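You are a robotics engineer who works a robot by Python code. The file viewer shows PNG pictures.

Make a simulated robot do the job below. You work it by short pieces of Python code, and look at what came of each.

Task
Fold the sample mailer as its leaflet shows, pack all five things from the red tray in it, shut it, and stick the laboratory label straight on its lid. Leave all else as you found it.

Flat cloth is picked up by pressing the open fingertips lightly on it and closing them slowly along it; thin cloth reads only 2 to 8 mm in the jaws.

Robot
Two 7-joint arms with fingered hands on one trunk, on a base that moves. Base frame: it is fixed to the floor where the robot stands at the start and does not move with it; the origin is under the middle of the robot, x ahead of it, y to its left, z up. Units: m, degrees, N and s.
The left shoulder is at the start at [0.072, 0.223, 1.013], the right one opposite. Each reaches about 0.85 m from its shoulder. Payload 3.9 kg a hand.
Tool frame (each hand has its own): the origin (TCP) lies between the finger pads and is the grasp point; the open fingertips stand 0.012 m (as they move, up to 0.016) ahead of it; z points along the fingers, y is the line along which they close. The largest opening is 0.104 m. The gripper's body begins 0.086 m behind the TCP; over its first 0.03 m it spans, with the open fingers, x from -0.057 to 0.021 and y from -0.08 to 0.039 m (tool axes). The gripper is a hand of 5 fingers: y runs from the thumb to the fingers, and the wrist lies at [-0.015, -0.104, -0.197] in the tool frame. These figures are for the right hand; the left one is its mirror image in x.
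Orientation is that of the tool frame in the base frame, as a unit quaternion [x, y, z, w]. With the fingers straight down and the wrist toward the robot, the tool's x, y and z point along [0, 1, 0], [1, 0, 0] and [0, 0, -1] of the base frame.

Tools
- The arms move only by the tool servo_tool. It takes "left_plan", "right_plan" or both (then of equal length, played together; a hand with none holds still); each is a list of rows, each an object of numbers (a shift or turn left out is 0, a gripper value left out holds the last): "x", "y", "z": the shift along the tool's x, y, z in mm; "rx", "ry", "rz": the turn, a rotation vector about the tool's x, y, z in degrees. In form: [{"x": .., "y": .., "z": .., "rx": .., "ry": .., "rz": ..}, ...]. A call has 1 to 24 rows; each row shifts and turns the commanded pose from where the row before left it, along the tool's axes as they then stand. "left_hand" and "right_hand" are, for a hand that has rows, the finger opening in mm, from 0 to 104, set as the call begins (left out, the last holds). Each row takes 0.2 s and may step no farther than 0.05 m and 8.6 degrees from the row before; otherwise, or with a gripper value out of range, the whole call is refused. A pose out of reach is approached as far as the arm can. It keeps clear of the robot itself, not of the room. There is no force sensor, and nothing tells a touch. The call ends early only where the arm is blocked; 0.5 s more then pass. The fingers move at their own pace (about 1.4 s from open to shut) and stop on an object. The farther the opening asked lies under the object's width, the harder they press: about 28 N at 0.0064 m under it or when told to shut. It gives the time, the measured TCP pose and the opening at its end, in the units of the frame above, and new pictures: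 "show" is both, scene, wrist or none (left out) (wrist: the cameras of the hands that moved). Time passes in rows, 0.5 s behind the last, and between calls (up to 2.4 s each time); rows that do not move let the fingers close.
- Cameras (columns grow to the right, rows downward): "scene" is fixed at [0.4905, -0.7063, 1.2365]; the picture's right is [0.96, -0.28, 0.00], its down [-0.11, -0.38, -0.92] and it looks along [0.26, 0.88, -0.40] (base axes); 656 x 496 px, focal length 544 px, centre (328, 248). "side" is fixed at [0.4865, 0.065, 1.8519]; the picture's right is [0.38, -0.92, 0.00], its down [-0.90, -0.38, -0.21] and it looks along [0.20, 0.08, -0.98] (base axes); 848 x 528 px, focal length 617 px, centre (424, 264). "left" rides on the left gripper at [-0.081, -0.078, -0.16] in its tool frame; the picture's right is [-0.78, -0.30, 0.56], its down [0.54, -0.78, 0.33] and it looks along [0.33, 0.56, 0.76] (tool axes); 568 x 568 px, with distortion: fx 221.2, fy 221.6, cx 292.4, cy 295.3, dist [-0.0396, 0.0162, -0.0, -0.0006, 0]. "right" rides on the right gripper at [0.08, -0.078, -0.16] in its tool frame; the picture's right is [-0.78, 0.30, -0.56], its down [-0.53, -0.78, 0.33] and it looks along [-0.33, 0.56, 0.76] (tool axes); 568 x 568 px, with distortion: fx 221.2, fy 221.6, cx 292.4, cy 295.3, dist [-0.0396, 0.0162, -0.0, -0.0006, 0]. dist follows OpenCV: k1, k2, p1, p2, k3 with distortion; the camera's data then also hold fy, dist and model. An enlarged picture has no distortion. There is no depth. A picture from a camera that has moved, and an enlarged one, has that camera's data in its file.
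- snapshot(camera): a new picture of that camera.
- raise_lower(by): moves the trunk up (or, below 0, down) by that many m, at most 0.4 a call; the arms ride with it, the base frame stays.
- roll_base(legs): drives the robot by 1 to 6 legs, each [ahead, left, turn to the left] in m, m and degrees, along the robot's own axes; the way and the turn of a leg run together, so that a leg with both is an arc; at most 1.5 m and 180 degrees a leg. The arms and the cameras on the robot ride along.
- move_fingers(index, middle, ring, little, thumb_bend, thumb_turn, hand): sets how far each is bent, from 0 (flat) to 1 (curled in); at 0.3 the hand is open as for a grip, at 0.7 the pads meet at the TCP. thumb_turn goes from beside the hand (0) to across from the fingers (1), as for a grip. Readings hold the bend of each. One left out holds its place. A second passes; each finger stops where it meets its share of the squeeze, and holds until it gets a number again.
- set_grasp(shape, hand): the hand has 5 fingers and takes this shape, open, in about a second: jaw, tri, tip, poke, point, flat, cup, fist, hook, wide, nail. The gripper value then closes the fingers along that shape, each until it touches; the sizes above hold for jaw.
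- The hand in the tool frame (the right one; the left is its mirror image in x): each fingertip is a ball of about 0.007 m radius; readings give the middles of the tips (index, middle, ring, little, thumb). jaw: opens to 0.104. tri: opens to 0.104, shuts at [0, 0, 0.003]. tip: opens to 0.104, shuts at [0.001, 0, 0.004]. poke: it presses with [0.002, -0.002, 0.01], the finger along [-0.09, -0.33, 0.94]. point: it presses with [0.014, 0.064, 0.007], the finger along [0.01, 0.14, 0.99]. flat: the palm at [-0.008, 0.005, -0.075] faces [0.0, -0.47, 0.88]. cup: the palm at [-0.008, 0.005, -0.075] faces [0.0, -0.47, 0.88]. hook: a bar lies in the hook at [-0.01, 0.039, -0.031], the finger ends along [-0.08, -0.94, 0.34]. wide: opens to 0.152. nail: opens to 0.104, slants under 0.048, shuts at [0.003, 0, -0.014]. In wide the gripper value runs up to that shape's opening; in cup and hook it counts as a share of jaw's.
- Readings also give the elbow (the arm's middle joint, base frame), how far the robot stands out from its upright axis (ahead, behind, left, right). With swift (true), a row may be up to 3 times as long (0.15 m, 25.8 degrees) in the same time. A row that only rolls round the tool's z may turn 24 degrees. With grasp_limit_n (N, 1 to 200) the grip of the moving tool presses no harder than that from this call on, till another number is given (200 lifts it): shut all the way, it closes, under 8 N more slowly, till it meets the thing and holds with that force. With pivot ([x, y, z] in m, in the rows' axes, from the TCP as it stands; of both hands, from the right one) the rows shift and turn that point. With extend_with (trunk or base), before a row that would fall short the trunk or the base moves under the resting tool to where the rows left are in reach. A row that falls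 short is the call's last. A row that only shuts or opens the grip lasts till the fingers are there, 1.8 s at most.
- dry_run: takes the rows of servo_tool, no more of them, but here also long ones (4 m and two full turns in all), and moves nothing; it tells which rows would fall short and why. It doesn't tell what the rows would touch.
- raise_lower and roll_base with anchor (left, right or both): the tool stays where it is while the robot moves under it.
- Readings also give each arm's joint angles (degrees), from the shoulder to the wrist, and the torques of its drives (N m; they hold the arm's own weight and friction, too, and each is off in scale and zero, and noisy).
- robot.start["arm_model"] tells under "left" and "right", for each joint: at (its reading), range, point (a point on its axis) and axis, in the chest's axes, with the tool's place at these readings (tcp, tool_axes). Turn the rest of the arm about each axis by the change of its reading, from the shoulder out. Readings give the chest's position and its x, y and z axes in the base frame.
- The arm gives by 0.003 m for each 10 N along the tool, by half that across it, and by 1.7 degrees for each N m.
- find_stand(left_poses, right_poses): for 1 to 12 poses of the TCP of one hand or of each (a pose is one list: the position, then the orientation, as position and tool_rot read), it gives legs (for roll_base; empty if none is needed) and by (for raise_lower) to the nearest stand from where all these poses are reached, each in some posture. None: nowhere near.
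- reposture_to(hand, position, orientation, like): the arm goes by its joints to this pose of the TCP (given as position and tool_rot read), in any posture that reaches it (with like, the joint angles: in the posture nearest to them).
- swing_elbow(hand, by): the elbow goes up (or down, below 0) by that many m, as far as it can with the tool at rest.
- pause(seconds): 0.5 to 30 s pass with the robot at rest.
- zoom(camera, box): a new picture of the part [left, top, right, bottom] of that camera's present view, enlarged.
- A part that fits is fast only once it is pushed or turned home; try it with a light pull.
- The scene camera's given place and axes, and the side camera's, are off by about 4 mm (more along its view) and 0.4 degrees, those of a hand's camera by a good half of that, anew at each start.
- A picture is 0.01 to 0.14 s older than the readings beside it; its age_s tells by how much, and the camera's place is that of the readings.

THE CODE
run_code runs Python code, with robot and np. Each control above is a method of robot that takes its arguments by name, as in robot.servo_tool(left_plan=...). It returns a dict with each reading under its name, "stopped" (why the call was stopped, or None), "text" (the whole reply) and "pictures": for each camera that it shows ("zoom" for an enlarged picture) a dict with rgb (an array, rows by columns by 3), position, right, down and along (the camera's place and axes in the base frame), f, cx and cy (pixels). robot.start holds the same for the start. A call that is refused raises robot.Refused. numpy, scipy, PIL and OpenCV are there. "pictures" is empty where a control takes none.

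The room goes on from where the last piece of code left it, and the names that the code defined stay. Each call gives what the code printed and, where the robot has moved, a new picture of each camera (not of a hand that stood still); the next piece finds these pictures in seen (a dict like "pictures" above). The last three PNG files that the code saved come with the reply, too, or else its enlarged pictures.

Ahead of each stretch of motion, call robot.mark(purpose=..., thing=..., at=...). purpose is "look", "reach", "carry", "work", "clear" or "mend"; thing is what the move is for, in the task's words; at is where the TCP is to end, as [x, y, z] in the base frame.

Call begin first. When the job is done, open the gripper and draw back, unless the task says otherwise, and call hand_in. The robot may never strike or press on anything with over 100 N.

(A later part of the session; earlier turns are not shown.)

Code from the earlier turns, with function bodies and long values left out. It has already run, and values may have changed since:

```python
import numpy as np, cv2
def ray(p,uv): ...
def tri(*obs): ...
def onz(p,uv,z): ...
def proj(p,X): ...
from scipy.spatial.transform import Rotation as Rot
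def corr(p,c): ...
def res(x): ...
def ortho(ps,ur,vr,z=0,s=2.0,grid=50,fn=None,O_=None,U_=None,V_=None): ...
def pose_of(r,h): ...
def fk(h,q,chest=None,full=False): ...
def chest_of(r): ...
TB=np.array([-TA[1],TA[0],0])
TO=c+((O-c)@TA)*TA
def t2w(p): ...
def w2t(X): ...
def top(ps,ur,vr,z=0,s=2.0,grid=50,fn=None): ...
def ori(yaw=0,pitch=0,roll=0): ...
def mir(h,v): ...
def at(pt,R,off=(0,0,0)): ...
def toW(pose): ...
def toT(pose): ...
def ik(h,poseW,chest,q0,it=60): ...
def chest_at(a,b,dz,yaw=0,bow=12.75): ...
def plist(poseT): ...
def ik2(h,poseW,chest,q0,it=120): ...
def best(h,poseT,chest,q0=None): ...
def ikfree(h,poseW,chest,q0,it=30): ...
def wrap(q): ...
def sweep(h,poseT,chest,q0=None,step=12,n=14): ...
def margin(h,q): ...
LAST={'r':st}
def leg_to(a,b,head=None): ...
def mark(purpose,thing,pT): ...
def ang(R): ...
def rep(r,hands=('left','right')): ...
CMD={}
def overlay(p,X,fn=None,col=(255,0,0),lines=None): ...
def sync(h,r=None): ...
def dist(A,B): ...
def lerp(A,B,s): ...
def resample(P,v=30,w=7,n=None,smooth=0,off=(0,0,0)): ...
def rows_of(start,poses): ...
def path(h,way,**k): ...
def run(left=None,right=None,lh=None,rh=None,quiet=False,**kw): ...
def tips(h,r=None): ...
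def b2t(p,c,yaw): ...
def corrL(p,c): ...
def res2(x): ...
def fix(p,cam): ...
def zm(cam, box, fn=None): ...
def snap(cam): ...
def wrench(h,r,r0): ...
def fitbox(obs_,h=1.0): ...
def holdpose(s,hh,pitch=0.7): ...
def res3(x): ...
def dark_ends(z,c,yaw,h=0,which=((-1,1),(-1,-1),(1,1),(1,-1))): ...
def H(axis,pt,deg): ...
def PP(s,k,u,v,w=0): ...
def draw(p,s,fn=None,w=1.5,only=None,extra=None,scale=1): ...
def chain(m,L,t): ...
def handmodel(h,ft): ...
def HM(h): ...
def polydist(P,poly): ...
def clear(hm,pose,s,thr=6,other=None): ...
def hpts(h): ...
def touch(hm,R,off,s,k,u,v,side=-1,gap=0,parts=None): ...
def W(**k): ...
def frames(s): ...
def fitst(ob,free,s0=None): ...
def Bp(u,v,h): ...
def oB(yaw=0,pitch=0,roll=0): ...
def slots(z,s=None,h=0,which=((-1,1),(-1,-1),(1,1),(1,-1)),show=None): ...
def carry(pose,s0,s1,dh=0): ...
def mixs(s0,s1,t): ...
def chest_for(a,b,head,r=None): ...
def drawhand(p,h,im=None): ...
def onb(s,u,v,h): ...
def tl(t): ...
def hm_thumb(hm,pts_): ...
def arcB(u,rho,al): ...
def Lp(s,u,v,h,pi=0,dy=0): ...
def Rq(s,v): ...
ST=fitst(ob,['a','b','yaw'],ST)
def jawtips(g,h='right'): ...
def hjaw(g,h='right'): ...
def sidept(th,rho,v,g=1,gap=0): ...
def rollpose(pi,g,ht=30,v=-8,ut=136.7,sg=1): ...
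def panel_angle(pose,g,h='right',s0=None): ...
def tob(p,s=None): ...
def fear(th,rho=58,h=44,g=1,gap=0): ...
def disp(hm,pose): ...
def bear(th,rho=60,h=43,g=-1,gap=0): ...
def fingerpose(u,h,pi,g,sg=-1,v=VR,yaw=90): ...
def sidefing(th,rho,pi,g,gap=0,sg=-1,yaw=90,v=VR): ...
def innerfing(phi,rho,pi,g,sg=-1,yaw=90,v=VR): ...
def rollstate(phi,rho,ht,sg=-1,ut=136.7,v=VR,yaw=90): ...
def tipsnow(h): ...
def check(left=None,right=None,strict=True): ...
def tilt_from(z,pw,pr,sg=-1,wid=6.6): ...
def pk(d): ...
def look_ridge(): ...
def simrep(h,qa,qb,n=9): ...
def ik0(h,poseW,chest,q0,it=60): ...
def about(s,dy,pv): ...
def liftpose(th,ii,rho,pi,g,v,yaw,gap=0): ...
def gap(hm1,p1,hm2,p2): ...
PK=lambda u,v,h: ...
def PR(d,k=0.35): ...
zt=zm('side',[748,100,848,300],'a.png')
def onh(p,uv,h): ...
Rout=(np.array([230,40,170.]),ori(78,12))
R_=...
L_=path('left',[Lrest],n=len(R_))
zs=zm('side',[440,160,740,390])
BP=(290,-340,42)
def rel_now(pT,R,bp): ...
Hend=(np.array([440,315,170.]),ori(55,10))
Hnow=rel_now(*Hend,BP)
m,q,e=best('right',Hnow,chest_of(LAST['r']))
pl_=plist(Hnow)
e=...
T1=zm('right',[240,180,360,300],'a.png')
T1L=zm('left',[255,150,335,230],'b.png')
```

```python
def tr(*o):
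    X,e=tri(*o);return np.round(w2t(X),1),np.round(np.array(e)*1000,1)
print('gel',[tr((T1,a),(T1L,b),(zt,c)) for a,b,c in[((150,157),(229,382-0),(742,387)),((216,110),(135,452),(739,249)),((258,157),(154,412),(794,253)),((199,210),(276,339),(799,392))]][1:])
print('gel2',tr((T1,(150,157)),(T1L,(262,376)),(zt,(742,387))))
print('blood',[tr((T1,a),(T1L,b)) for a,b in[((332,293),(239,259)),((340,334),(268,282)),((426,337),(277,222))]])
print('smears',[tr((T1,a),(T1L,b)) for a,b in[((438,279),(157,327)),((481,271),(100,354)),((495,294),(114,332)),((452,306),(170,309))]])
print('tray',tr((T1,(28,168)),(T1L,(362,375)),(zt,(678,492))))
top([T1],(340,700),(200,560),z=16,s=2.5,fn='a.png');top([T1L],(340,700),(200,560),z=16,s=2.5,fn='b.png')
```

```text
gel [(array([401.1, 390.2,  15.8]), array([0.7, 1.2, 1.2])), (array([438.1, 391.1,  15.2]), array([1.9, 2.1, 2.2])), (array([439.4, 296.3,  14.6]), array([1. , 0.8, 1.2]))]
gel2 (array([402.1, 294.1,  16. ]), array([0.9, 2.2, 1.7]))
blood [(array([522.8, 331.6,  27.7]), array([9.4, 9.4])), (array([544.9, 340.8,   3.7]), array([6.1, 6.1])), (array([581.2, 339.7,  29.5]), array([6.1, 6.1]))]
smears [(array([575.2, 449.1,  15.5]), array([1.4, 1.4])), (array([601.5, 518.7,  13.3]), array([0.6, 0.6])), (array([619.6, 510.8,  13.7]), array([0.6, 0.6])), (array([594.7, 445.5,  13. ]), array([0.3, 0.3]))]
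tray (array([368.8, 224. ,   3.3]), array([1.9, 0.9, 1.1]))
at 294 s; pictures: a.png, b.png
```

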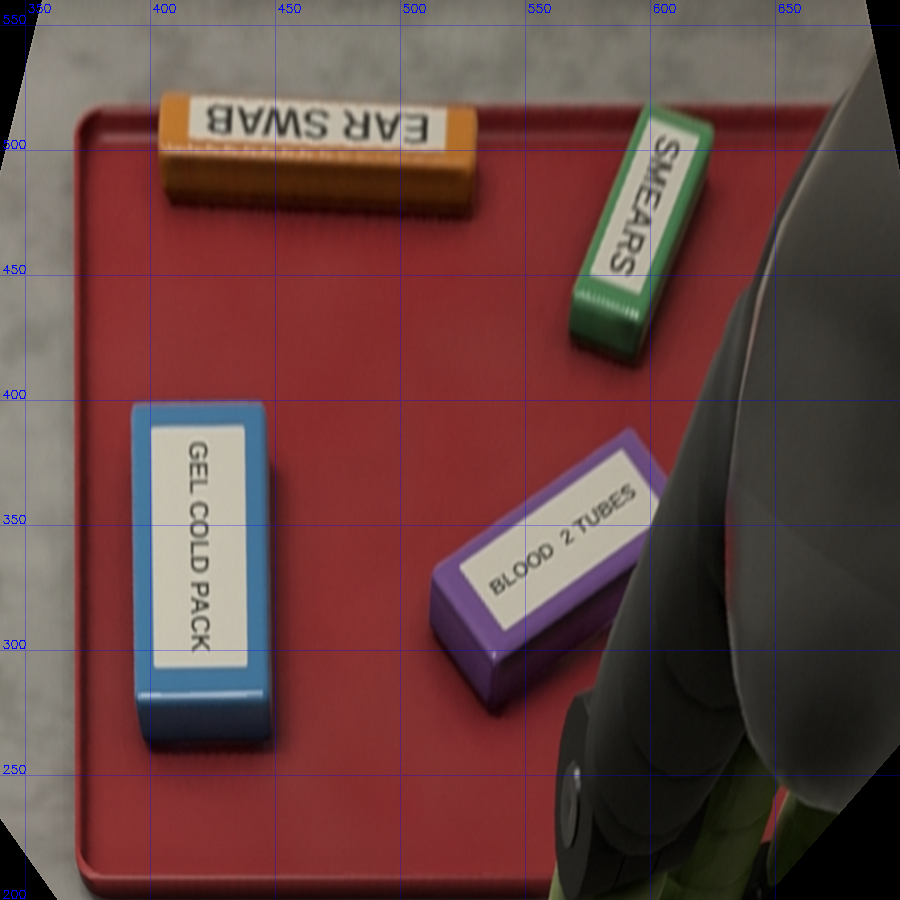

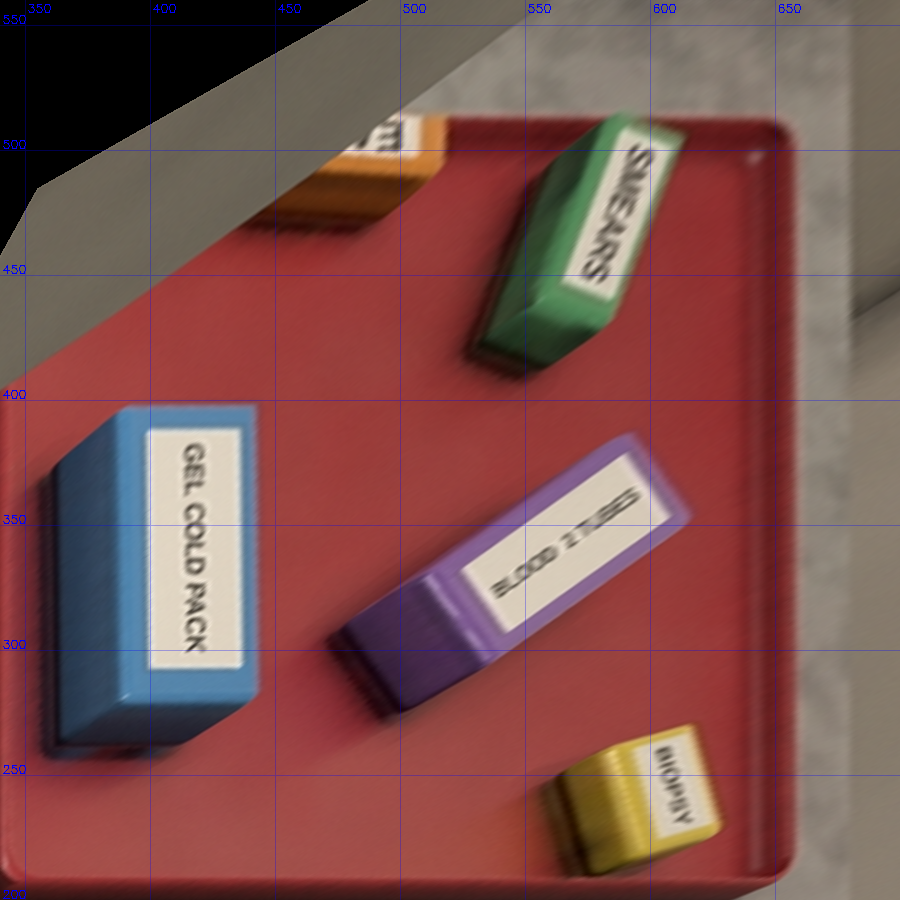

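```python
IT_={'blood':dict(p=(564.5,342.5),yaw=35,L=95,W=42,H=16),'gel':dict(p=(419.5,342),yaw=90.8,L=119,W=54,H=15.5),'swab':dict(p=(466,516),yaw=-2.5,L=128,W=23,H=13),'smears':dict(p=(597.7,481),yaw=69.2,L=84,W=30,H=13.5),'biopsy':dict(p=(616,248),yaw=15,L=33,W=42,H=12)}
PLACE={'gel':(-60,10,0),'blood':(66,12,0),'swab':(-60,10,15.5),'smears':(66,12,16),'biopsy':(3,36,0)}
BP=(335,-330,38);c=chest_for(*BP)
for k,I in IT_.items():
    ro=-18 if k=='smears' else 0
    for ro in ([0] if k!='smears' else [0,15,-15,-22]):
        Rg=ori(I['yaw'],0,ro);g=(np.array([*I['p'],11.5]),Rg)
        u,v,h=PLACE[k];Pp=(onb(ST,u,v,h+11.5),oB(90,0,ro))
        print(k,ro,np.round(Rg[:,2],2),best('right',g,c)[:2],best('right',Pp,c)[:2],clear(hjaw(I['W']+12,'right'),Pp,ST,9))
print(np.round(jawtips(54,'right'),1))
print(leg_to(*BP))
```

```text
blood 0 [ 0.  0. -1.] (49, array([-17.,  63.,  22.,  87.,  72., -53., -12.])) (48, array([ 61.,  25., -68.,  80.,  58., -55.,   5.])) ['base:midT -3', 'table:midT -0']
gel 0 [ 0.  0. -1.] (43, array([ 37.,  61., -30.,  64.,  99., -71., -69.])) (21, array([ 72.,  -1., -73.,  36.,  72., -47., -13.])) ['base:midT -3', 'BL:midP -1', 'SL:midP 2', 'IL:midP -4', 'table:midT -0']
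swab 0 [ 0.  0. -1.] (38, array([ 57.,  48., -40.,  40.,  42., -52.,  30.])) (22, array([ 73.,  -0., -74.,  38.,  72., -48., -11.])) ['BL:midP 6', 'IL:midP 3']
smears 0 [ 0.  0. -1.] (-99, array([ 72.,  53., -22.,   2.,  75., -82., -94.])) (48, array([ 62.,  26., -68.,  82.,  59., -57.,   6.])) []
smears 15 [-0.09 -0.24 -0.97] (-99, array([ 73.,  53., -25.,   5.,  77., -97., -80.])) (47, array([ 61.,  24., -62.,  72.,  77., -57.,  -6.])) ['B:litP 0', 'L:palm -5', 'LR:wrist -33']
smears -15 [ 0.09  0.24 -0.97] (3, array([  64.,   54.,  -19.,    5.,   81.,  -65., -103.])) (47, array([ 63.,  25., -73.,  89.,  40., -60.,  15.])) []
smears -22 [ 0.13  0.35 -0.93] (34, array([ 38.,  60., -13.,  37.,  89., -57., -89.])) (46, array([ 63.,  24., -76.,  91.,  31., -63.,  18.])) []
biopsy 0 [ 0.  0. -1.] (33, array([-26.,  36.,  47., 110.,  46., -71.,   2.])) (36, array([ 67.,  14., -69.,  58.,  65., -51.,  -6.])) ['base:midT -3', 'B:litP -8', 'L:palm -9', 'T:wrist 4', 'LR:wrist -6', 'table:midT -0']
[[  6.   34.    7.5]
 [-11.   34.    8. ]
 [-27.5  35.    4. ]
 [-42.5  34.4 -11.6]
 [  0.  -35.    6.5]]
[0.02882867355157032, -0.3877293632197447, 38.17157001923246]
at 294 s; pictures: none, as the robot has not moved
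```

```python
mark('reach','blood tubes case',(535,315,170))
r=robot.roll_base(legs=[leg_to(*BP)]);LAST['r']=r;print(r['stopped'],r['text'][:200]);sync('left');sync('right');rep(r)
x,y,hd=r['robot x, y, heading'];print(np.round(w2t([x,y,TO[2]])),hd-15.47)
```

```text
None clock: 296.9
left_position: [0.4456, -0.0847, 0.9533]
left_tool_rot: [0.748, 0.645, 0.1, 0.118]
left_opening: 0.0001
left_shape: poke
left_bend: [0.71, 0.93, 0.95, 0.96, 1.0, 1.0]
left_fingertips: [[-
t 296.9 stopped: None
left [ -93.2 -122.8  149.8] [-24.   17.8  -0.2]  meas-cmd [0. 0. 0.] rot [0. 0. 0.] fk-meas [-0.8 -1.2  1. ] open 0.0001 
   q [24.1, 50.5, -9.6, 115.2, -90.9, 70.5, 149.3] tq [10.6, 7.29, 6.15, 2.95, 0.47, -0.89, 0.04] elbow [-115. -527.  171.]
right [529.1 313.7 169.4] [50.8  9.9  0.3]  meas-cmd [0. 0. 0.] rot [0. 0. 0.] fk-meas [ 0.3 -1.8  0.7] open 0.0587 
   q [-16.1, 61.7, 45.7, 99.2, 84.0, -72.9, -23.5] tq [6.94, 13.99, 4.57, 2.38, 0.46, 0.85, -0.06] elbow [746. -18. 224.]
[ 330. -327.    0.] 38.13
at 297 s; pictures: scene, right, left, side
```

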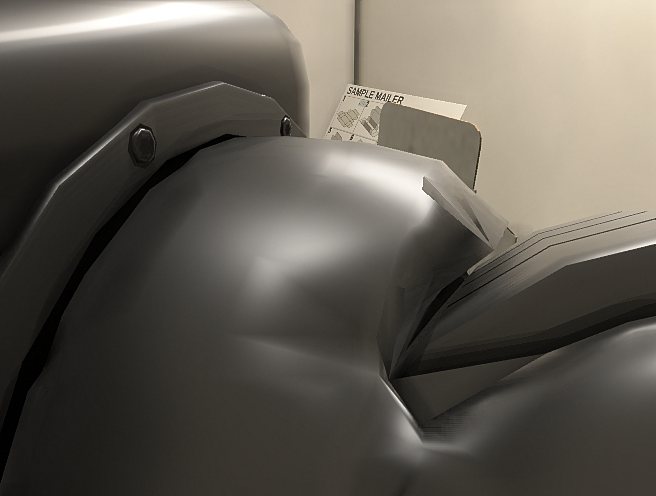

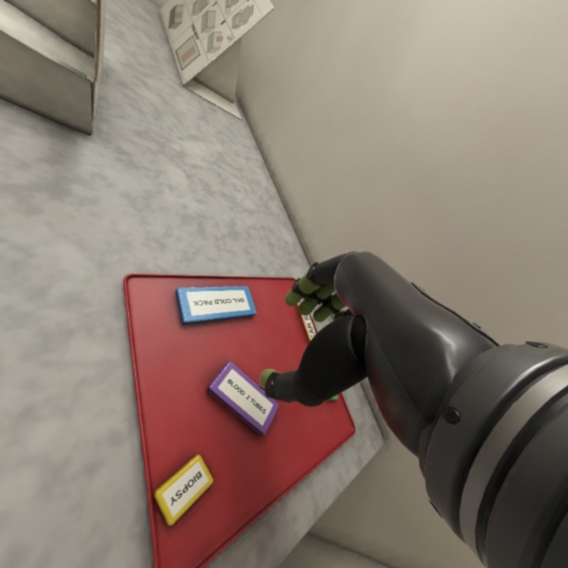

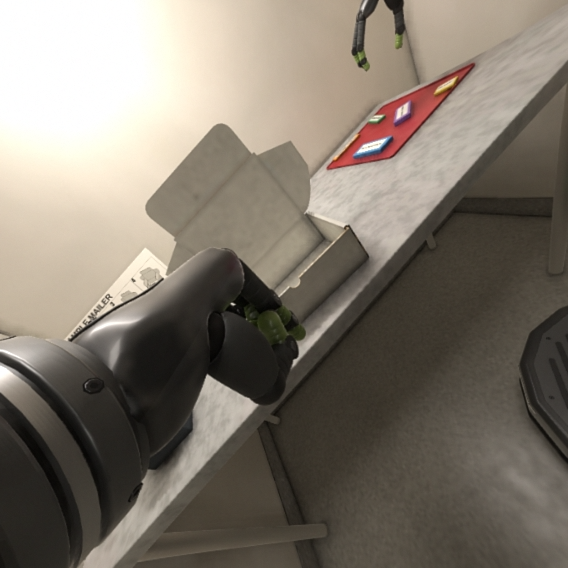

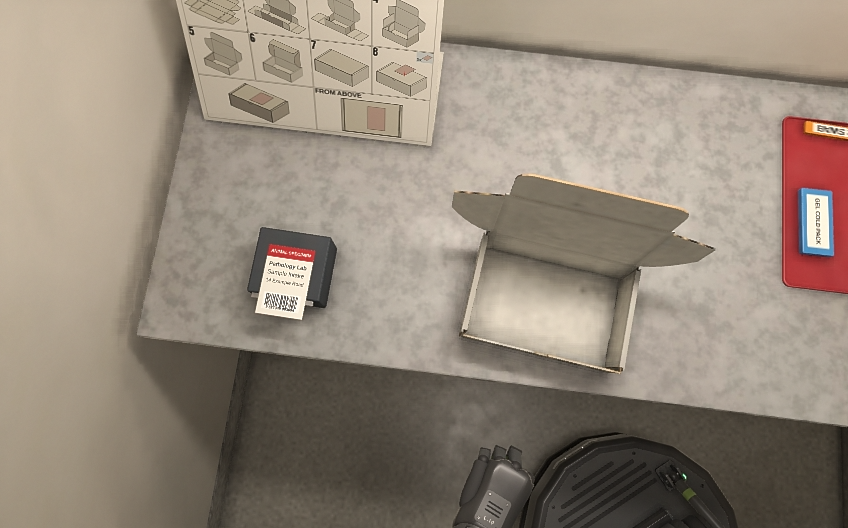

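```python
T2=zm('right',[130,260,370,500],'a.png');T2b=zm('right',[130,430,250,550],'b.png')
im=top([T2,T2b],(360,700),(200,440),z=15.5,s=3,fn='c.png')
```

```text
at 297 s; pictures: a.png, b.png, c.png
```

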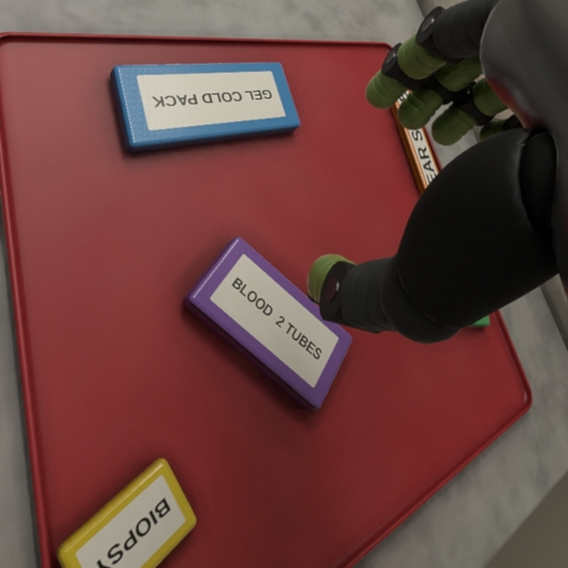

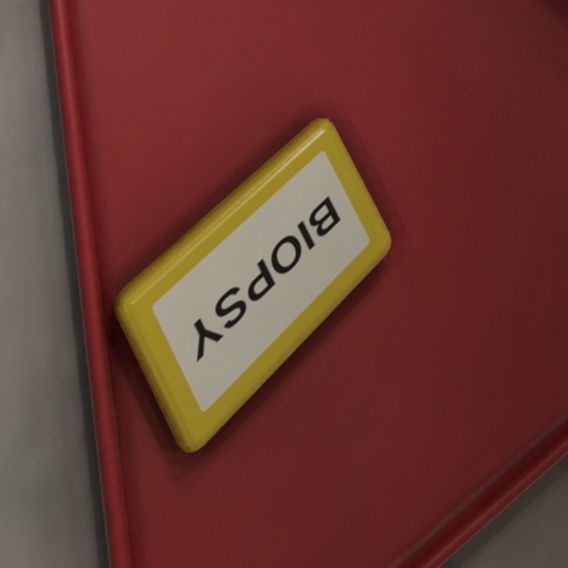

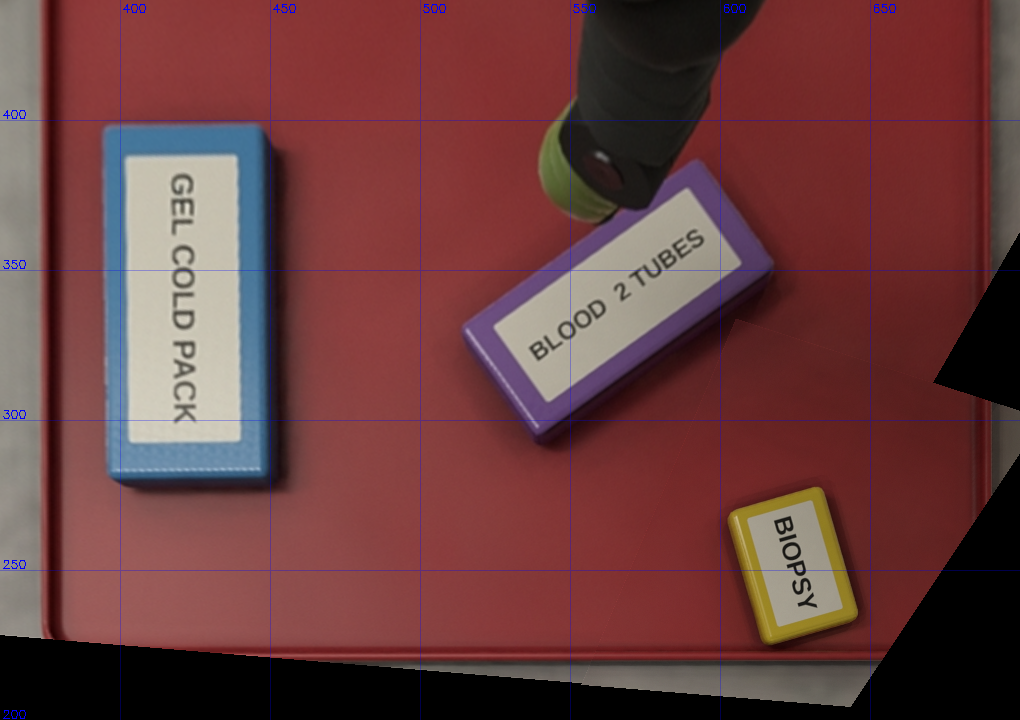

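```python
IT_['blood'].update(p=(565.75,341.75),yaw=35.4);IT_['gel'].update(p=(420.5,341),yaw=90.7);IT_['biopsy'].update(p=(626,253),yaw=105.5,L=45,W=33,H=10)
def gpose(k,h=15.5,ro=0,dx=0):
    I=IT_[k];R=ori(I['yaw'],0,ro);ax=ori(I['yaw'])[:,0]
    return np.array([*I['p'],h])+ax*dx,R
G_=gpose('blood',15.5,dx=2)
up=lambda P,d:(P[0]+[0,0,d],P[1])
mark('reach','blood tubes case',G_[0])
r0=LAST['r']
R_=path('right',[up(G_,45),up(G_,10),G_],v=[34,20,7],smooth=0.5)
check(right=R_)
r=run(right=R_,rh=58)
print(wrench('right',r,r0),np.round(tips('right'),1))
pr=snap('right');X=t2w(G_[0]);uv=proj(pr,X)[0]
z=zm('right',[uv[0]-75,uv[1]-75,uv[0]+75,uv[1]+75],'a.png')
```

```text
t 298.7 stopped: None
right [564.5 338.6  14.8] [35.3  0.1 -0.1]  meas-cmd [ 0.3 -2.  -0.7] rot [ 0.2  0.  -0.1] fk-meas [-0.4  1.3  1.6] open 0.0579 
   q [-13.6, 58.2, 26.2, 87.5, 68.2, -58.8, -15.2] tq [7.21, 14.29, 5.01, 2.86, 0.36, 0.87, -0.11] elbow [736. -23. 199.]
[ 0.1 -0.9  1.6] [[538.7 364.9  11.1]
 [552.2 374.2  10.4]
 [566.2 383.4  14.5]
 [576.9 395.   26.4]
 [586.  308.4  11.5]]
at 299 s; pictures: scene, right, side, a.png
```

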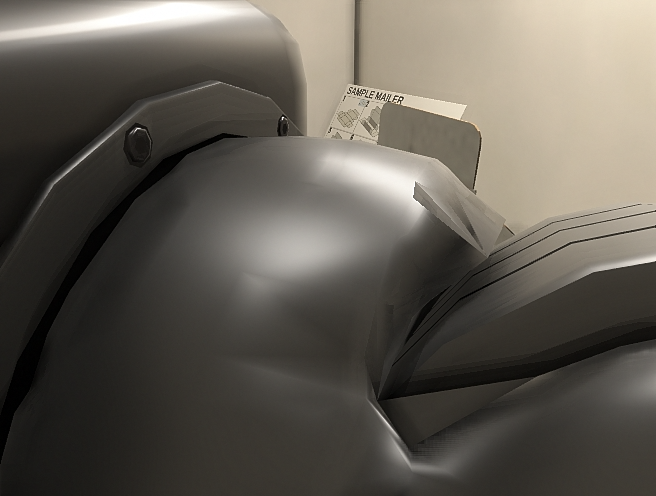

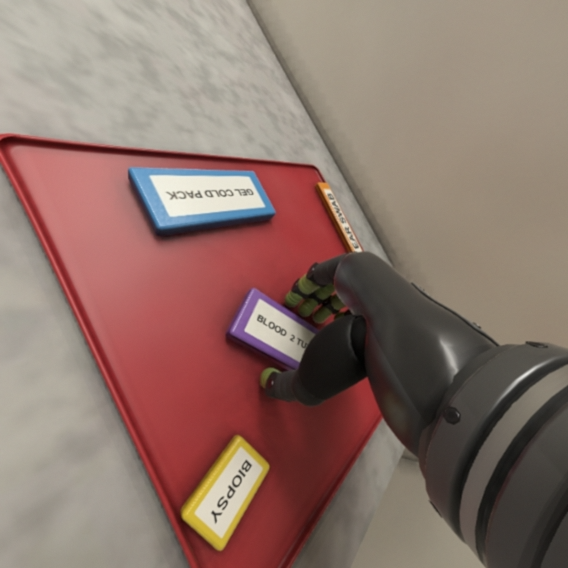

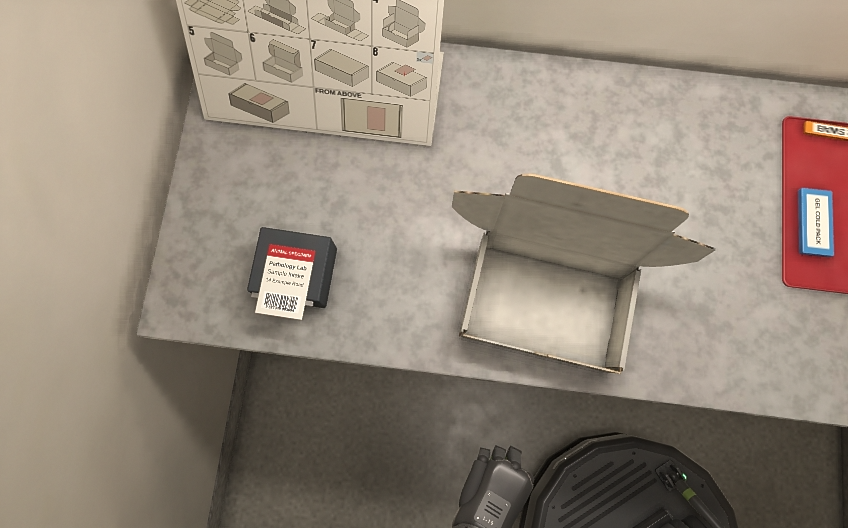

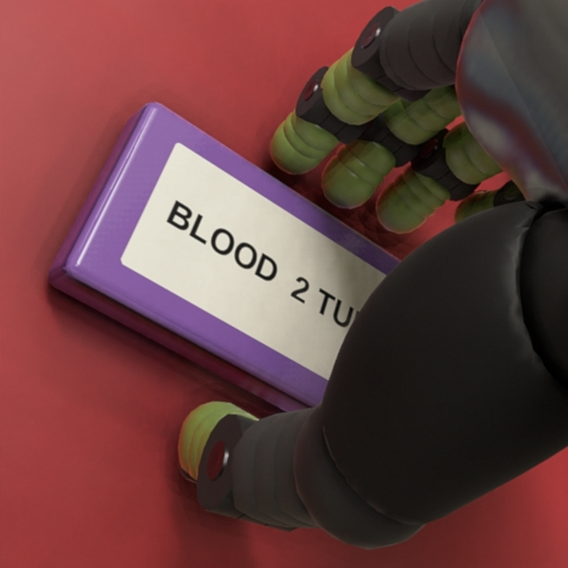

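```python
G_=gpose('blood',13,dx=2)
r=run(right=[G_],quiet=True)
r=run(right=[G_],rh=0,grasp_limit_n=12)
print(np.round(tips('right'),1),wrench('right',r,r0))
def carry_path(k,G,Pp,hv=128):
    ro=lambda t:lerp(G,Pp,t)[1]
    b=tob(Pp[0]);ent=onb(ST,215,-18,hv+4);ov=onb(ST,b[0]+6,min(b[1],2),hv-6)
    mid=(G[0]+ent)/2;mid[2]=hv-10
    return path('right',[up(G,14),(G[0]*0.9+ent*0.1*np.array([1,1,0])+[0,0,55],ro(0.08)),(mid,ro(0.55)),(ent,ro(0.97)),(ov,Pp[1]),up(Pp,50),up(Pp,10),Pp],v=[7,24,44,44,36,24,18,5],smooth=0.55)
def itemclear(k,G,P,thr=8):
    I=IT_[k];Rz=ori(I['yaw']);c=np.array([*I['p'],0.])
    pts=np.array([c+Rz[:,0]*x*I['L']/2+Rz[:,1]*y*I['W']/2+[0,0,z] for x in np.linspace(-1,1,7) for y in(-1,0,1) for z in(0,I['H'])])
    S=np.c_[(pts-G[0])@G[1],np.zeros(len(pts))]
    return clear((S,np.array(['item']*len(S))),P,ST,thr)
Pp=(onb(ST,69,8,13.5),oB(90,0))
R_=carry_path('blood',G_,Pp);hm=HM('right')
for P in R_: print(np.round(tob(P[0])),clear(hm,P,ST,10),itemclear('blood',G_,P))
check(right=R_)
```

```text
t 300.8 stopped: None
right [564.1 340.5  13.5] [35.3  0.1 -0.1]  meas-cmd [-0.1 -0.1  0.5] rot [ 0.2  0.  -0.1] fk-meas [ 0.2 -1.   1.3] open 0.0397 
   q [-13.7, 58.0, 26.2, 87.5, 68.1, -58.6, -15.4] tq [6.99, 14.42, 4.53, 2.77, 0.32, 0.72, -0.11] elbow [736. -24. 195.]
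[[543.8 358.2   9.7]
 [557.7 369.3   9.5]
 [571.2 376.3  13.1]
 [585.2 384.7  26.1]
 [580.9 316.7   9.8]] [ 0.3 -1.3  1.3]
[576. 278.  20.] [] []
[573. 276.  28.] [] []
[562. 266.  42.] [] []
[548. 255.  58.] [] []
[525. 236.  72.] [] []
[493. 210.  83.] [] []
[460. 183.  95.] [] []
[428. 156. 106.] [] []
[395. 129. 117.] [] []
[361. 102. 121.] [] []
[327.  74. 123.] [] []
[294.  46. 126.] [] []
[260.  19. 129.] [] []
[226.  -8. 131.] [] []
[191. -15. 130.] [] []
[156. -10. 128.] [] []
[120.  -4. 125.] [] []
[ 87.   0. 122.] [] []
[ 73.   4. 105.] [] []
[71.  6. 81.] [] []
[69.  8. 60.] ['GR:thP 5', 'IR:thP 5'] []
[69.  8. 41.] ['BR:thP 9', 'GR:thP 7', 'IR:thP 5'] []
[69.  8. 26.] ['BR:thP 9', 'GR:thB 5', 'IR:thP 5'] []
[69.  8. 18.] ['base:midT 7', 'BR:thP 9', 'GR:thB 5', 'IR:thP 5'] ['base:item 5']
[69.  8. 14.] ['base:midT 2', 'BR:thP 9', 'GR:thB 5', 'IR:thP 5', 'table:midT 5'] ['base:item 0', 'table:item 4']
at 301 s; pictures: scene, right, side
```

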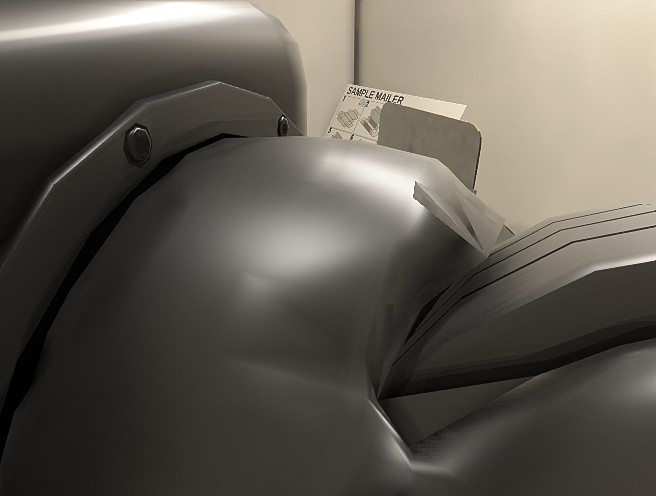

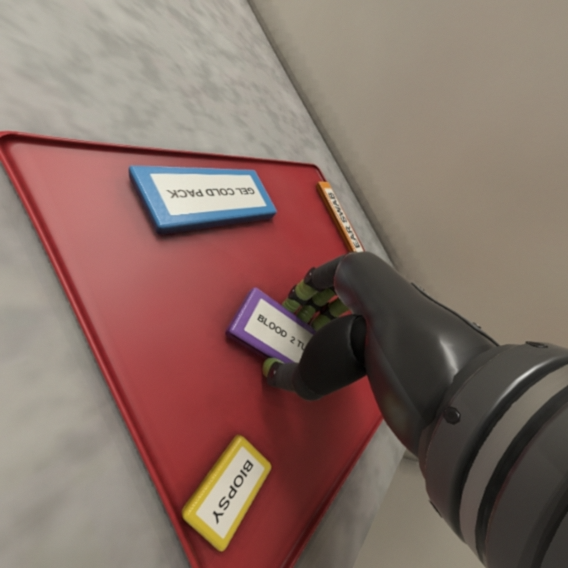

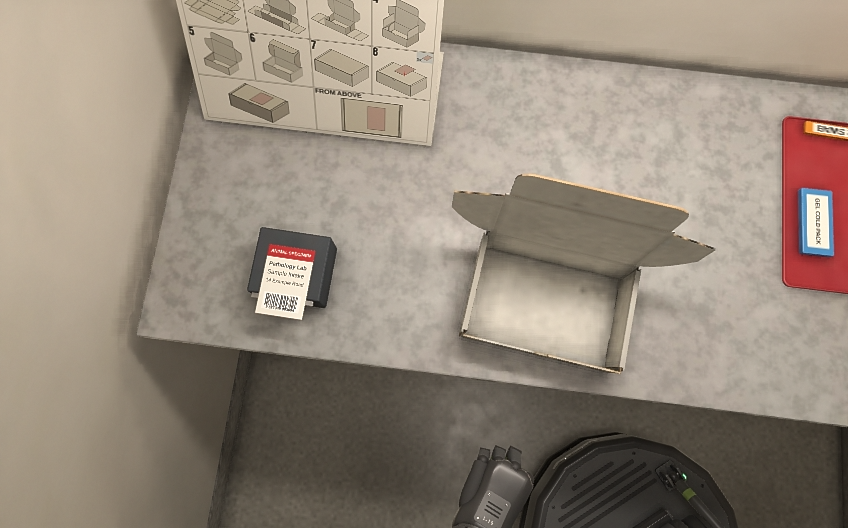

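```python
Pp=(onb(ST,62,11,13.3),oB(90,0))
R_=carry_path('blood',G_,Pp)
R_=resample([CMD['right']]+R_,v=1e3,w=1e3,n=24) if False else R_
if len(R_)>24: R_=R_[:1]+R_[2:]
print(len(R_),max(dist(A,B)[0] for A,B in zip([CMD['right']]+R_,R_)))
mark('carry','blood tubes case',Pp[0])
r=run(right=R_)
print(np.round([tob(p) for p in tips('right')],1))
```

```text
25 42.46815240537276
t 307.4 stopped: None
right [ 20.  138.6  13.5] [82.9 -0.1 -0.1]  meas-cmd [-1.8 -0.2  0.2] rot [ 0.1 -0.1 -0.1] fk-meas [ 1.2 -0.2  2.4] open 0.0404 
   q [49.0, 17.9, -46.1, 80.9, 46.3, -67.0, -4.7] tq [17.2, -0.16, 2.79, 4.11, 0.03, 0.65, -0.13] elbow [413.  68. 153.]
[[34.   5.4  8.4]
 [33.1 22.   9.4]
 [33.  37.7 13.9]
 [36.4 53.4 26. ]
 [89.3 10.9 10.5]]
at 307 s; pictures: scene, right, side
```

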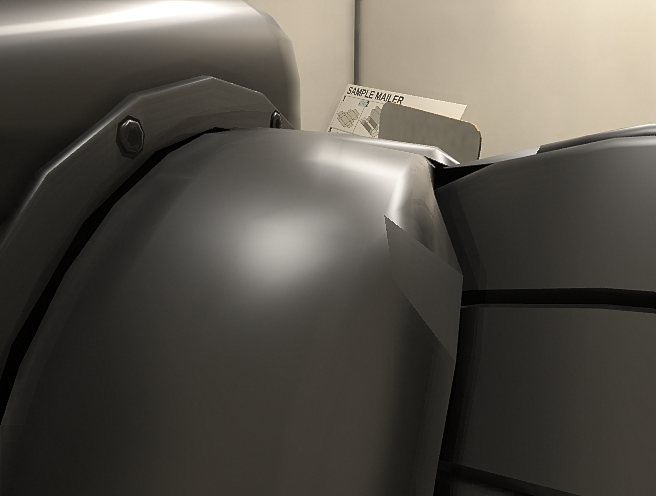

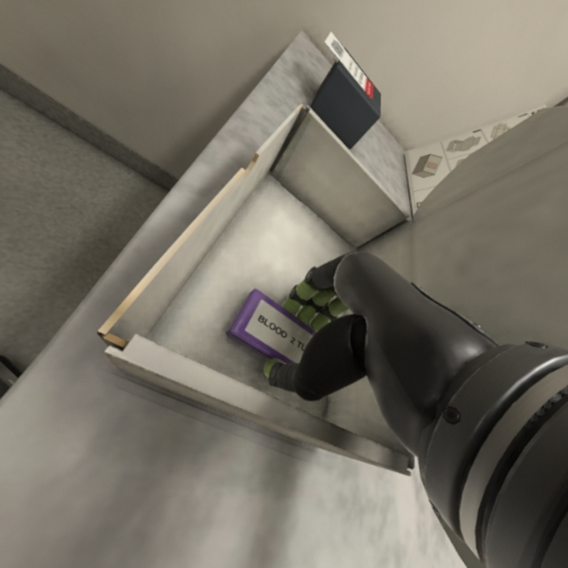

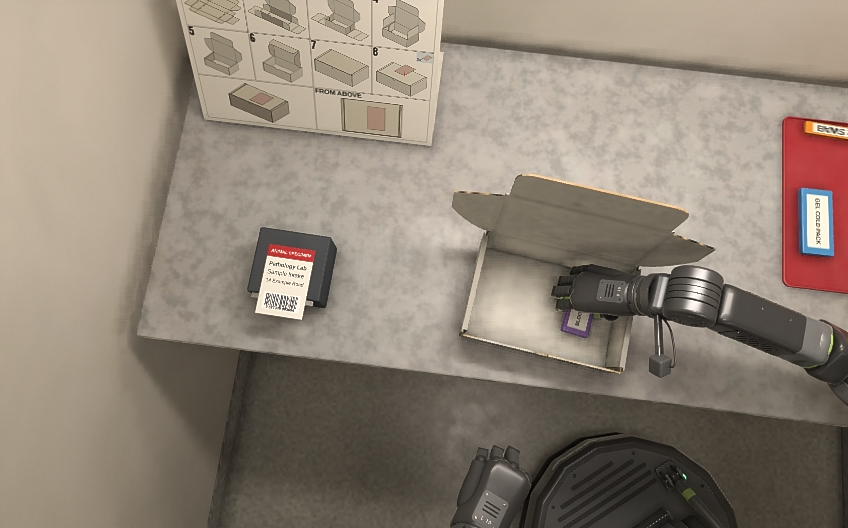

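```python
def release_and_reach(k0,k,G,thing0,thing,g0=None,g1=None):
    P=CMD['right'];b=tob(P[0])
    way=[up(P,16),(onb(ST,b[0],min(b[1],2),95),P[1]),(onb(ST,max(b[0]+25,90) if b[0]>0 else 60,-8,112),P[1])]
    ent=onb(ST,215,-15,114);mid=(G[0]+ent)/2;mid[2]=100
    mark('clear',thing0,way[-1][0])
    run(right=[P],rh=g0 or IT_[k0]['W']+11,quiet=True)
    A=path('right',way[:2],v=[10,28],smooth=0.3)
    hm=HM('right')
    B=resample([way[1],way[2],(ent,lerp(P,G,0.05)[1]),(mid,lerp(P,G,0.55)[1]),up(G,52),up(G,12),G],v=[36,44,46,44,20,6],smooth=0.55)
    hm2=hjaw(g1 or IT_[k]['W']+15,'right')
    for X in B:
        c=clear(hm2,X,ST,8)
        if c and not c[0].startswith('table'): print(np.round(tob(X[0])),c)
    check(right=A+B)
    run(right=A,quiet=True)
    mark('reach',thing,G[0])
    r=run(right=B,rh=g1 or IT_[k]['W']+15)
    print(len(A),len(B),np.round(tips('right'),1))
    return r
G_=gpose('gel',12.7,dx=2)
r=release_and_reach('blood','gel',G_,'blood tubes case','gel cold pack')
```

```text
t 314.5 stopped: None
right [421.1 337.5  14.4] [90.6  0.1 -0. ]  meas-cmd [ 0.6 -1.5  1.7] rot [ 0.   0.1 -0.1] fk-meas [1.  0.2 1.4] open 0.0673 
   q [30.9, 57.5, -16.2, 66.5, 91.7, -76.4, -67.5] tq [12.43, 12.34, 3.97, 3.29, 0.7, 0.4, -0.1] elbow [645.  74. 211.]
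4 16 [[380.2 331.1  10. ]
 [378.9 348.   10.6]
 [378.1 364.7  14.6]
 [376.7 379.8  27.1]
 [464.2 338.1  11.5]]
at 315 s; pictures: scene, right, side
```

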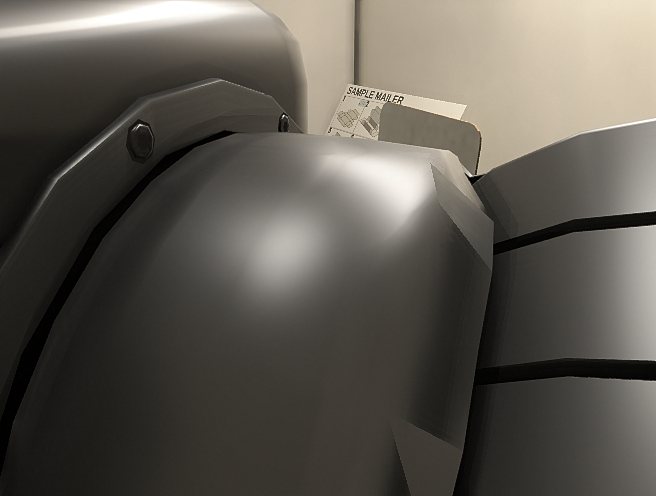

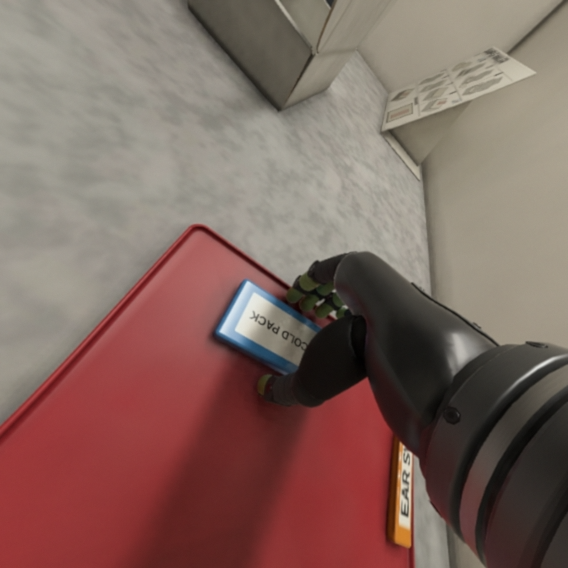

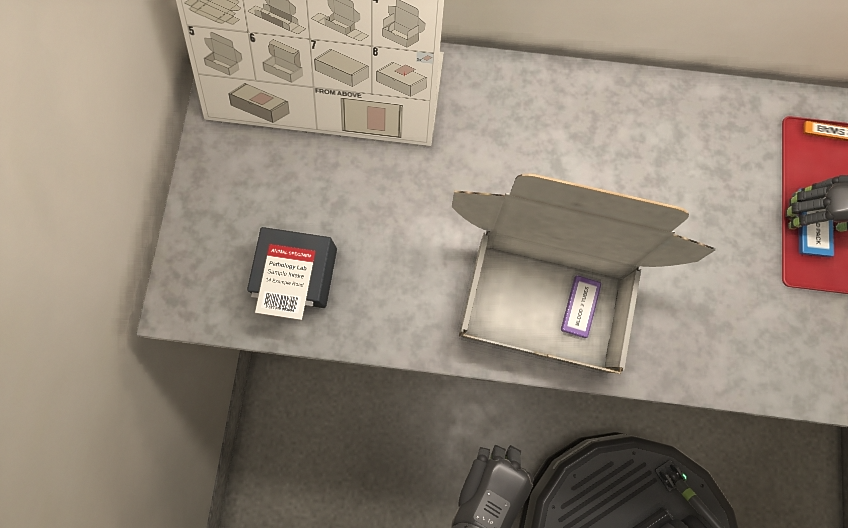

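```python
T3=zm('right',[330,400,490,560],'a.png')
r=run(right=[G_],rh=0,grasp_limit_n=15)
print(np.round(tips('right'),1))
def carry_path(k,G,Pp,hv=126):
    ro=lambda t:lerp(G,Pp,t)[1]
    b=tob(Pp[0]);ent=onb(ST,215,-18,hv+4);ov=onb(ST,b[0]+8,min(b[1],4),hv-8)
    mid=(G[0]+ent)/2;mid[2]=hv-10
    way=[up(G,12),(G[0]*0.9+ent*0.1*np.array([1,1,0])+[0,0,52],ro(0.08)),(mid,ro(0.55)),(ent,ro(0.97)),(ov,Pp[1]),up(Pp,50),up(Pp,9),Pp]
    R_=path('right',way,v=[9,28,46,46,42,28,22,6],w=7.6,smooth=0.55)
    return R_
Pp=(onb(ST,-48,9,13.0),oB(90,0))
R_=carry_path('gel',G_,Pp);hm=hjaw(54+11,'right');print(len(R_))
for P in R_[-14:]: print(np.round(tob(P[0])),clear(hm,P,ST,10),itemclear('gel',G_,P))
check(right=R_)
top([T3],(380,560),(470,570),z=13,s=5,fn='b.png');
```

```text
t 316.2 stopped: None
right [420.6 337.2  14. ] [90.6  0.1  0.1]  meas-cmd [ 0.  -1.9  1.3] rot [-0.1  0.1 -0.1] fk-meas [0.3 0.1 1. ] open 0.0487 
   q [30.9, 57.4, -16.3, 66.6, 91.6, -76.3, -67.4] tq [12.89, 11.72, 3.66, 3.01, 0.78, 0.21, -0.11] elbow [645.  74. 211.]
[[389.3 331.6  10.5]
 [389.1 347.6  10.3]
 [389.3 364.5  14.6]
 [391.3 379.2  25.6]
 [453.3 336.7  10.5]]
22
[255.  33. 125.] [] []
[226.  -2. 128.] [] []
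[191. -16. 129.] [] []
[150. -12. 127.] [] []
[108.  -9. 125.] [] []
[ 67.  -5. 123.] [] []
[ 26.  -2. 121.] [] []
[-16.   2. 119.] [] []
[-41.   5. 106.] [] []
[-46.   8.  79.] [] []
[-48.   9.  54.] ['GL:midM 9', 'IL:midM 9'] []
[-48.   9.  33.] ['IL:midP 8'] []
[-48.   9.  19.] ['base:midT 4', 'IL:midP 8', 'table:midT 7'] ['base:item 6']
[-48.   9.  13.] ['base:midT -2', 'IL:midP 8', 'table:midT 1'] ['base:item 0', 'table:item 3']
at 316 s; pictures: scene, right, side, a.png, b.png
```

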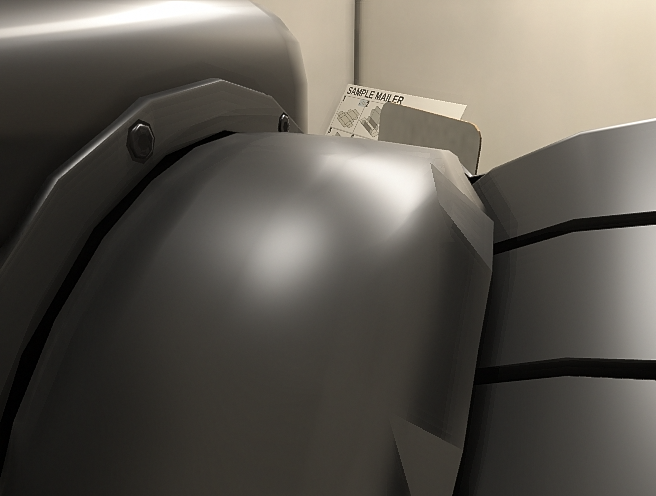

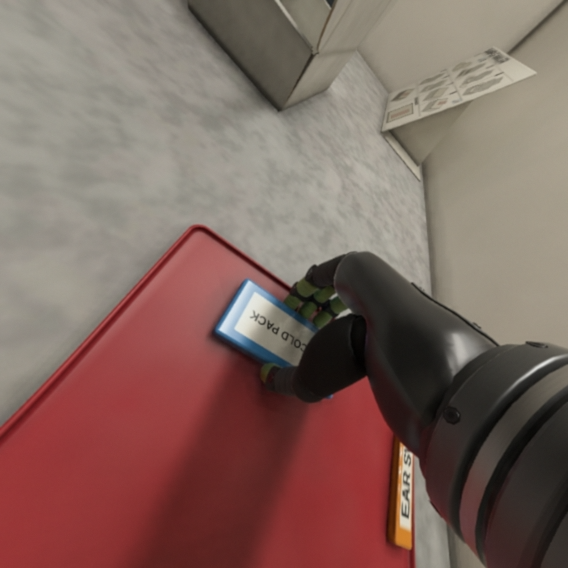

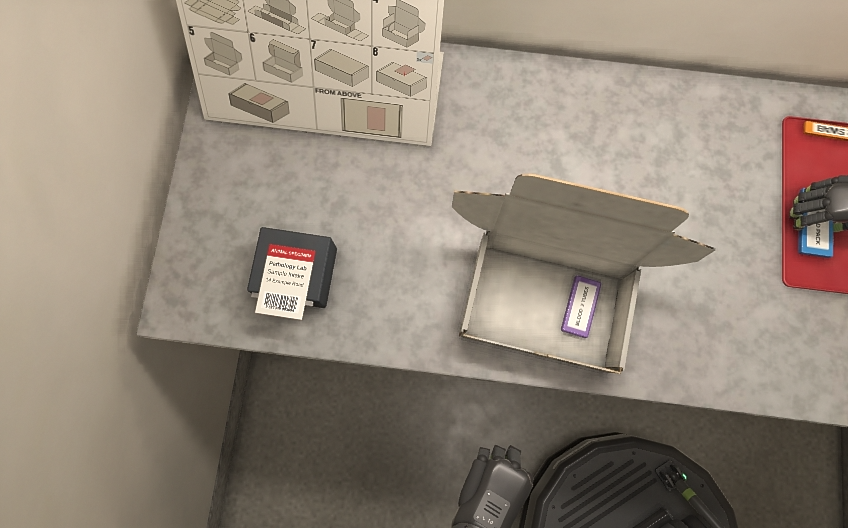

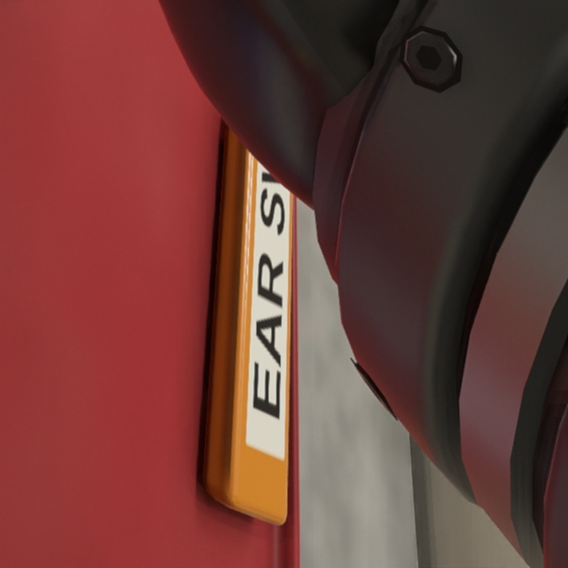

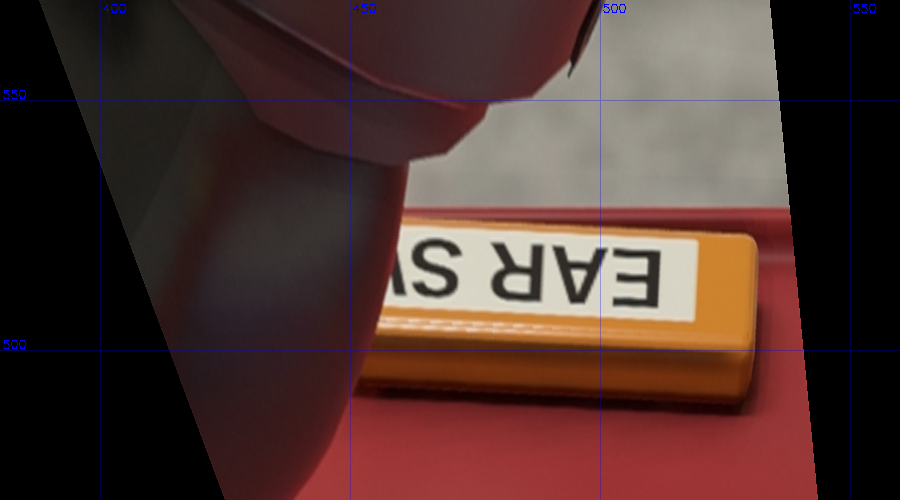

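```python
Pp=(onb(ST,-48,8,13.6),oB(90,0))
R_=carry_path('gel',G_,Pp)
mark('carry','gel cold pack',Pp[0])
r=run(right=R_)
print(np.round([tob(p) for p in tips('right')],1))
IT_['swab'].update(p=(467,516.3))
```

```text
t 321.6 stopped: None
right [-88.6 148.9  13.9] [82.9 -0.1 -0.1]  meas-cmd [-0.9 -0.4  0.3] rot [ 0.1 -0.1 -0.1] fk-meas [ 1.5 -1.3  2.5] open 0.0479 
   q [61.9, -0.6, -47.7, 46.9, 47.5, -58.1, -13.6] tq [21.13, -2.25, 2.63, 5.21, 0.36, 0.78, -0.09] elbow [303.  42. 205.]
[[-80.1   2.3  10.2]
 [-80.1  18.3  10.1]
 [-79.8  35.2  14.5]
 [-77.6  49.8  25.5]
 [-15.6   6.9  11.3]]
at 322 s; pictures: scene, right, side
```

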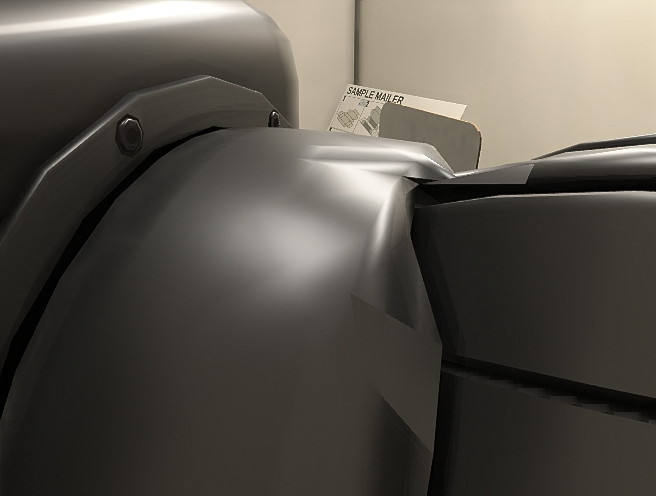

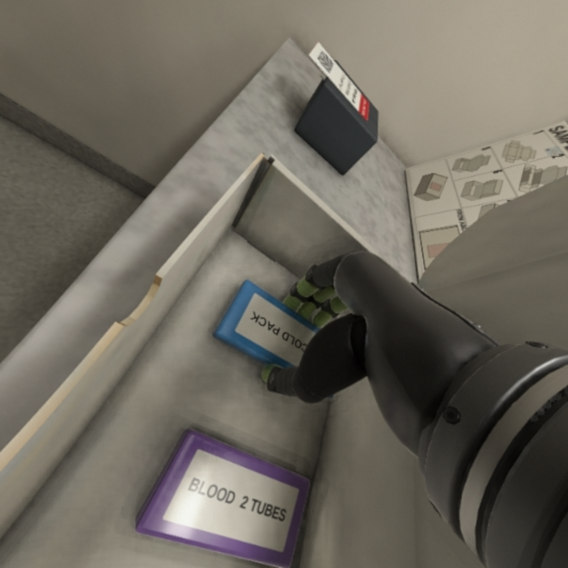

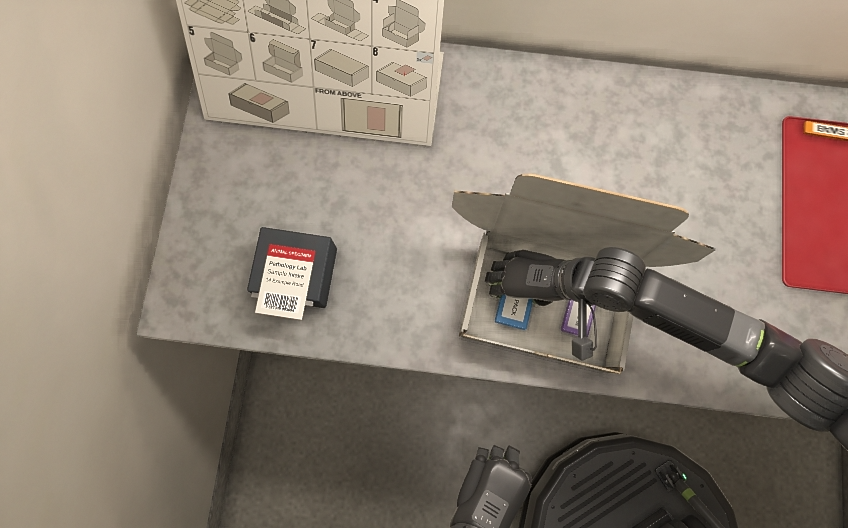

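```python
G_=gpose('swab',13.5,dx=2);G_=(G_[0],ori(IT_['swab']['yaw'],3))
r=release_and_reach('gel','swab',G_,'gel cold pack','ear swab',g0=61,g1=37)
pr=snap('right');X=t2w(G_[0]);uv=proj(pr,X)[0]
z=zm('right',[uv[0]-75,uv[1]-75,uv[0]+75,uv[1]+75],'a.png')
```

```text
t 329.8 stopped: None
right [464.8 514.9  14.8] [-2.6  3.1  0.1]  meas-cmd [-0.2 -1.5  1.3] rot [ 0.1  0.1 -0.1] fk-meas [ 0.7 -1.1  2.3] open 0.0373 
   q [47.9, 45.6, -19.2, 47.4, 28.0, -55.4, 27.4] tq [15.52, 8.6, 1.5, 4.58, -0.21, 0.48, -0.08] elbow [565. 108. 209.]
4 23 [[460.4 541.7  11.4]
 [477.1 539.1  12.6]
 [493.7 539.6  16. ]
 [509.1 539.8  28.4]
 [465.3 487.9  10.1]]
at 330 s; pictures: scene, right, side, a.png
```

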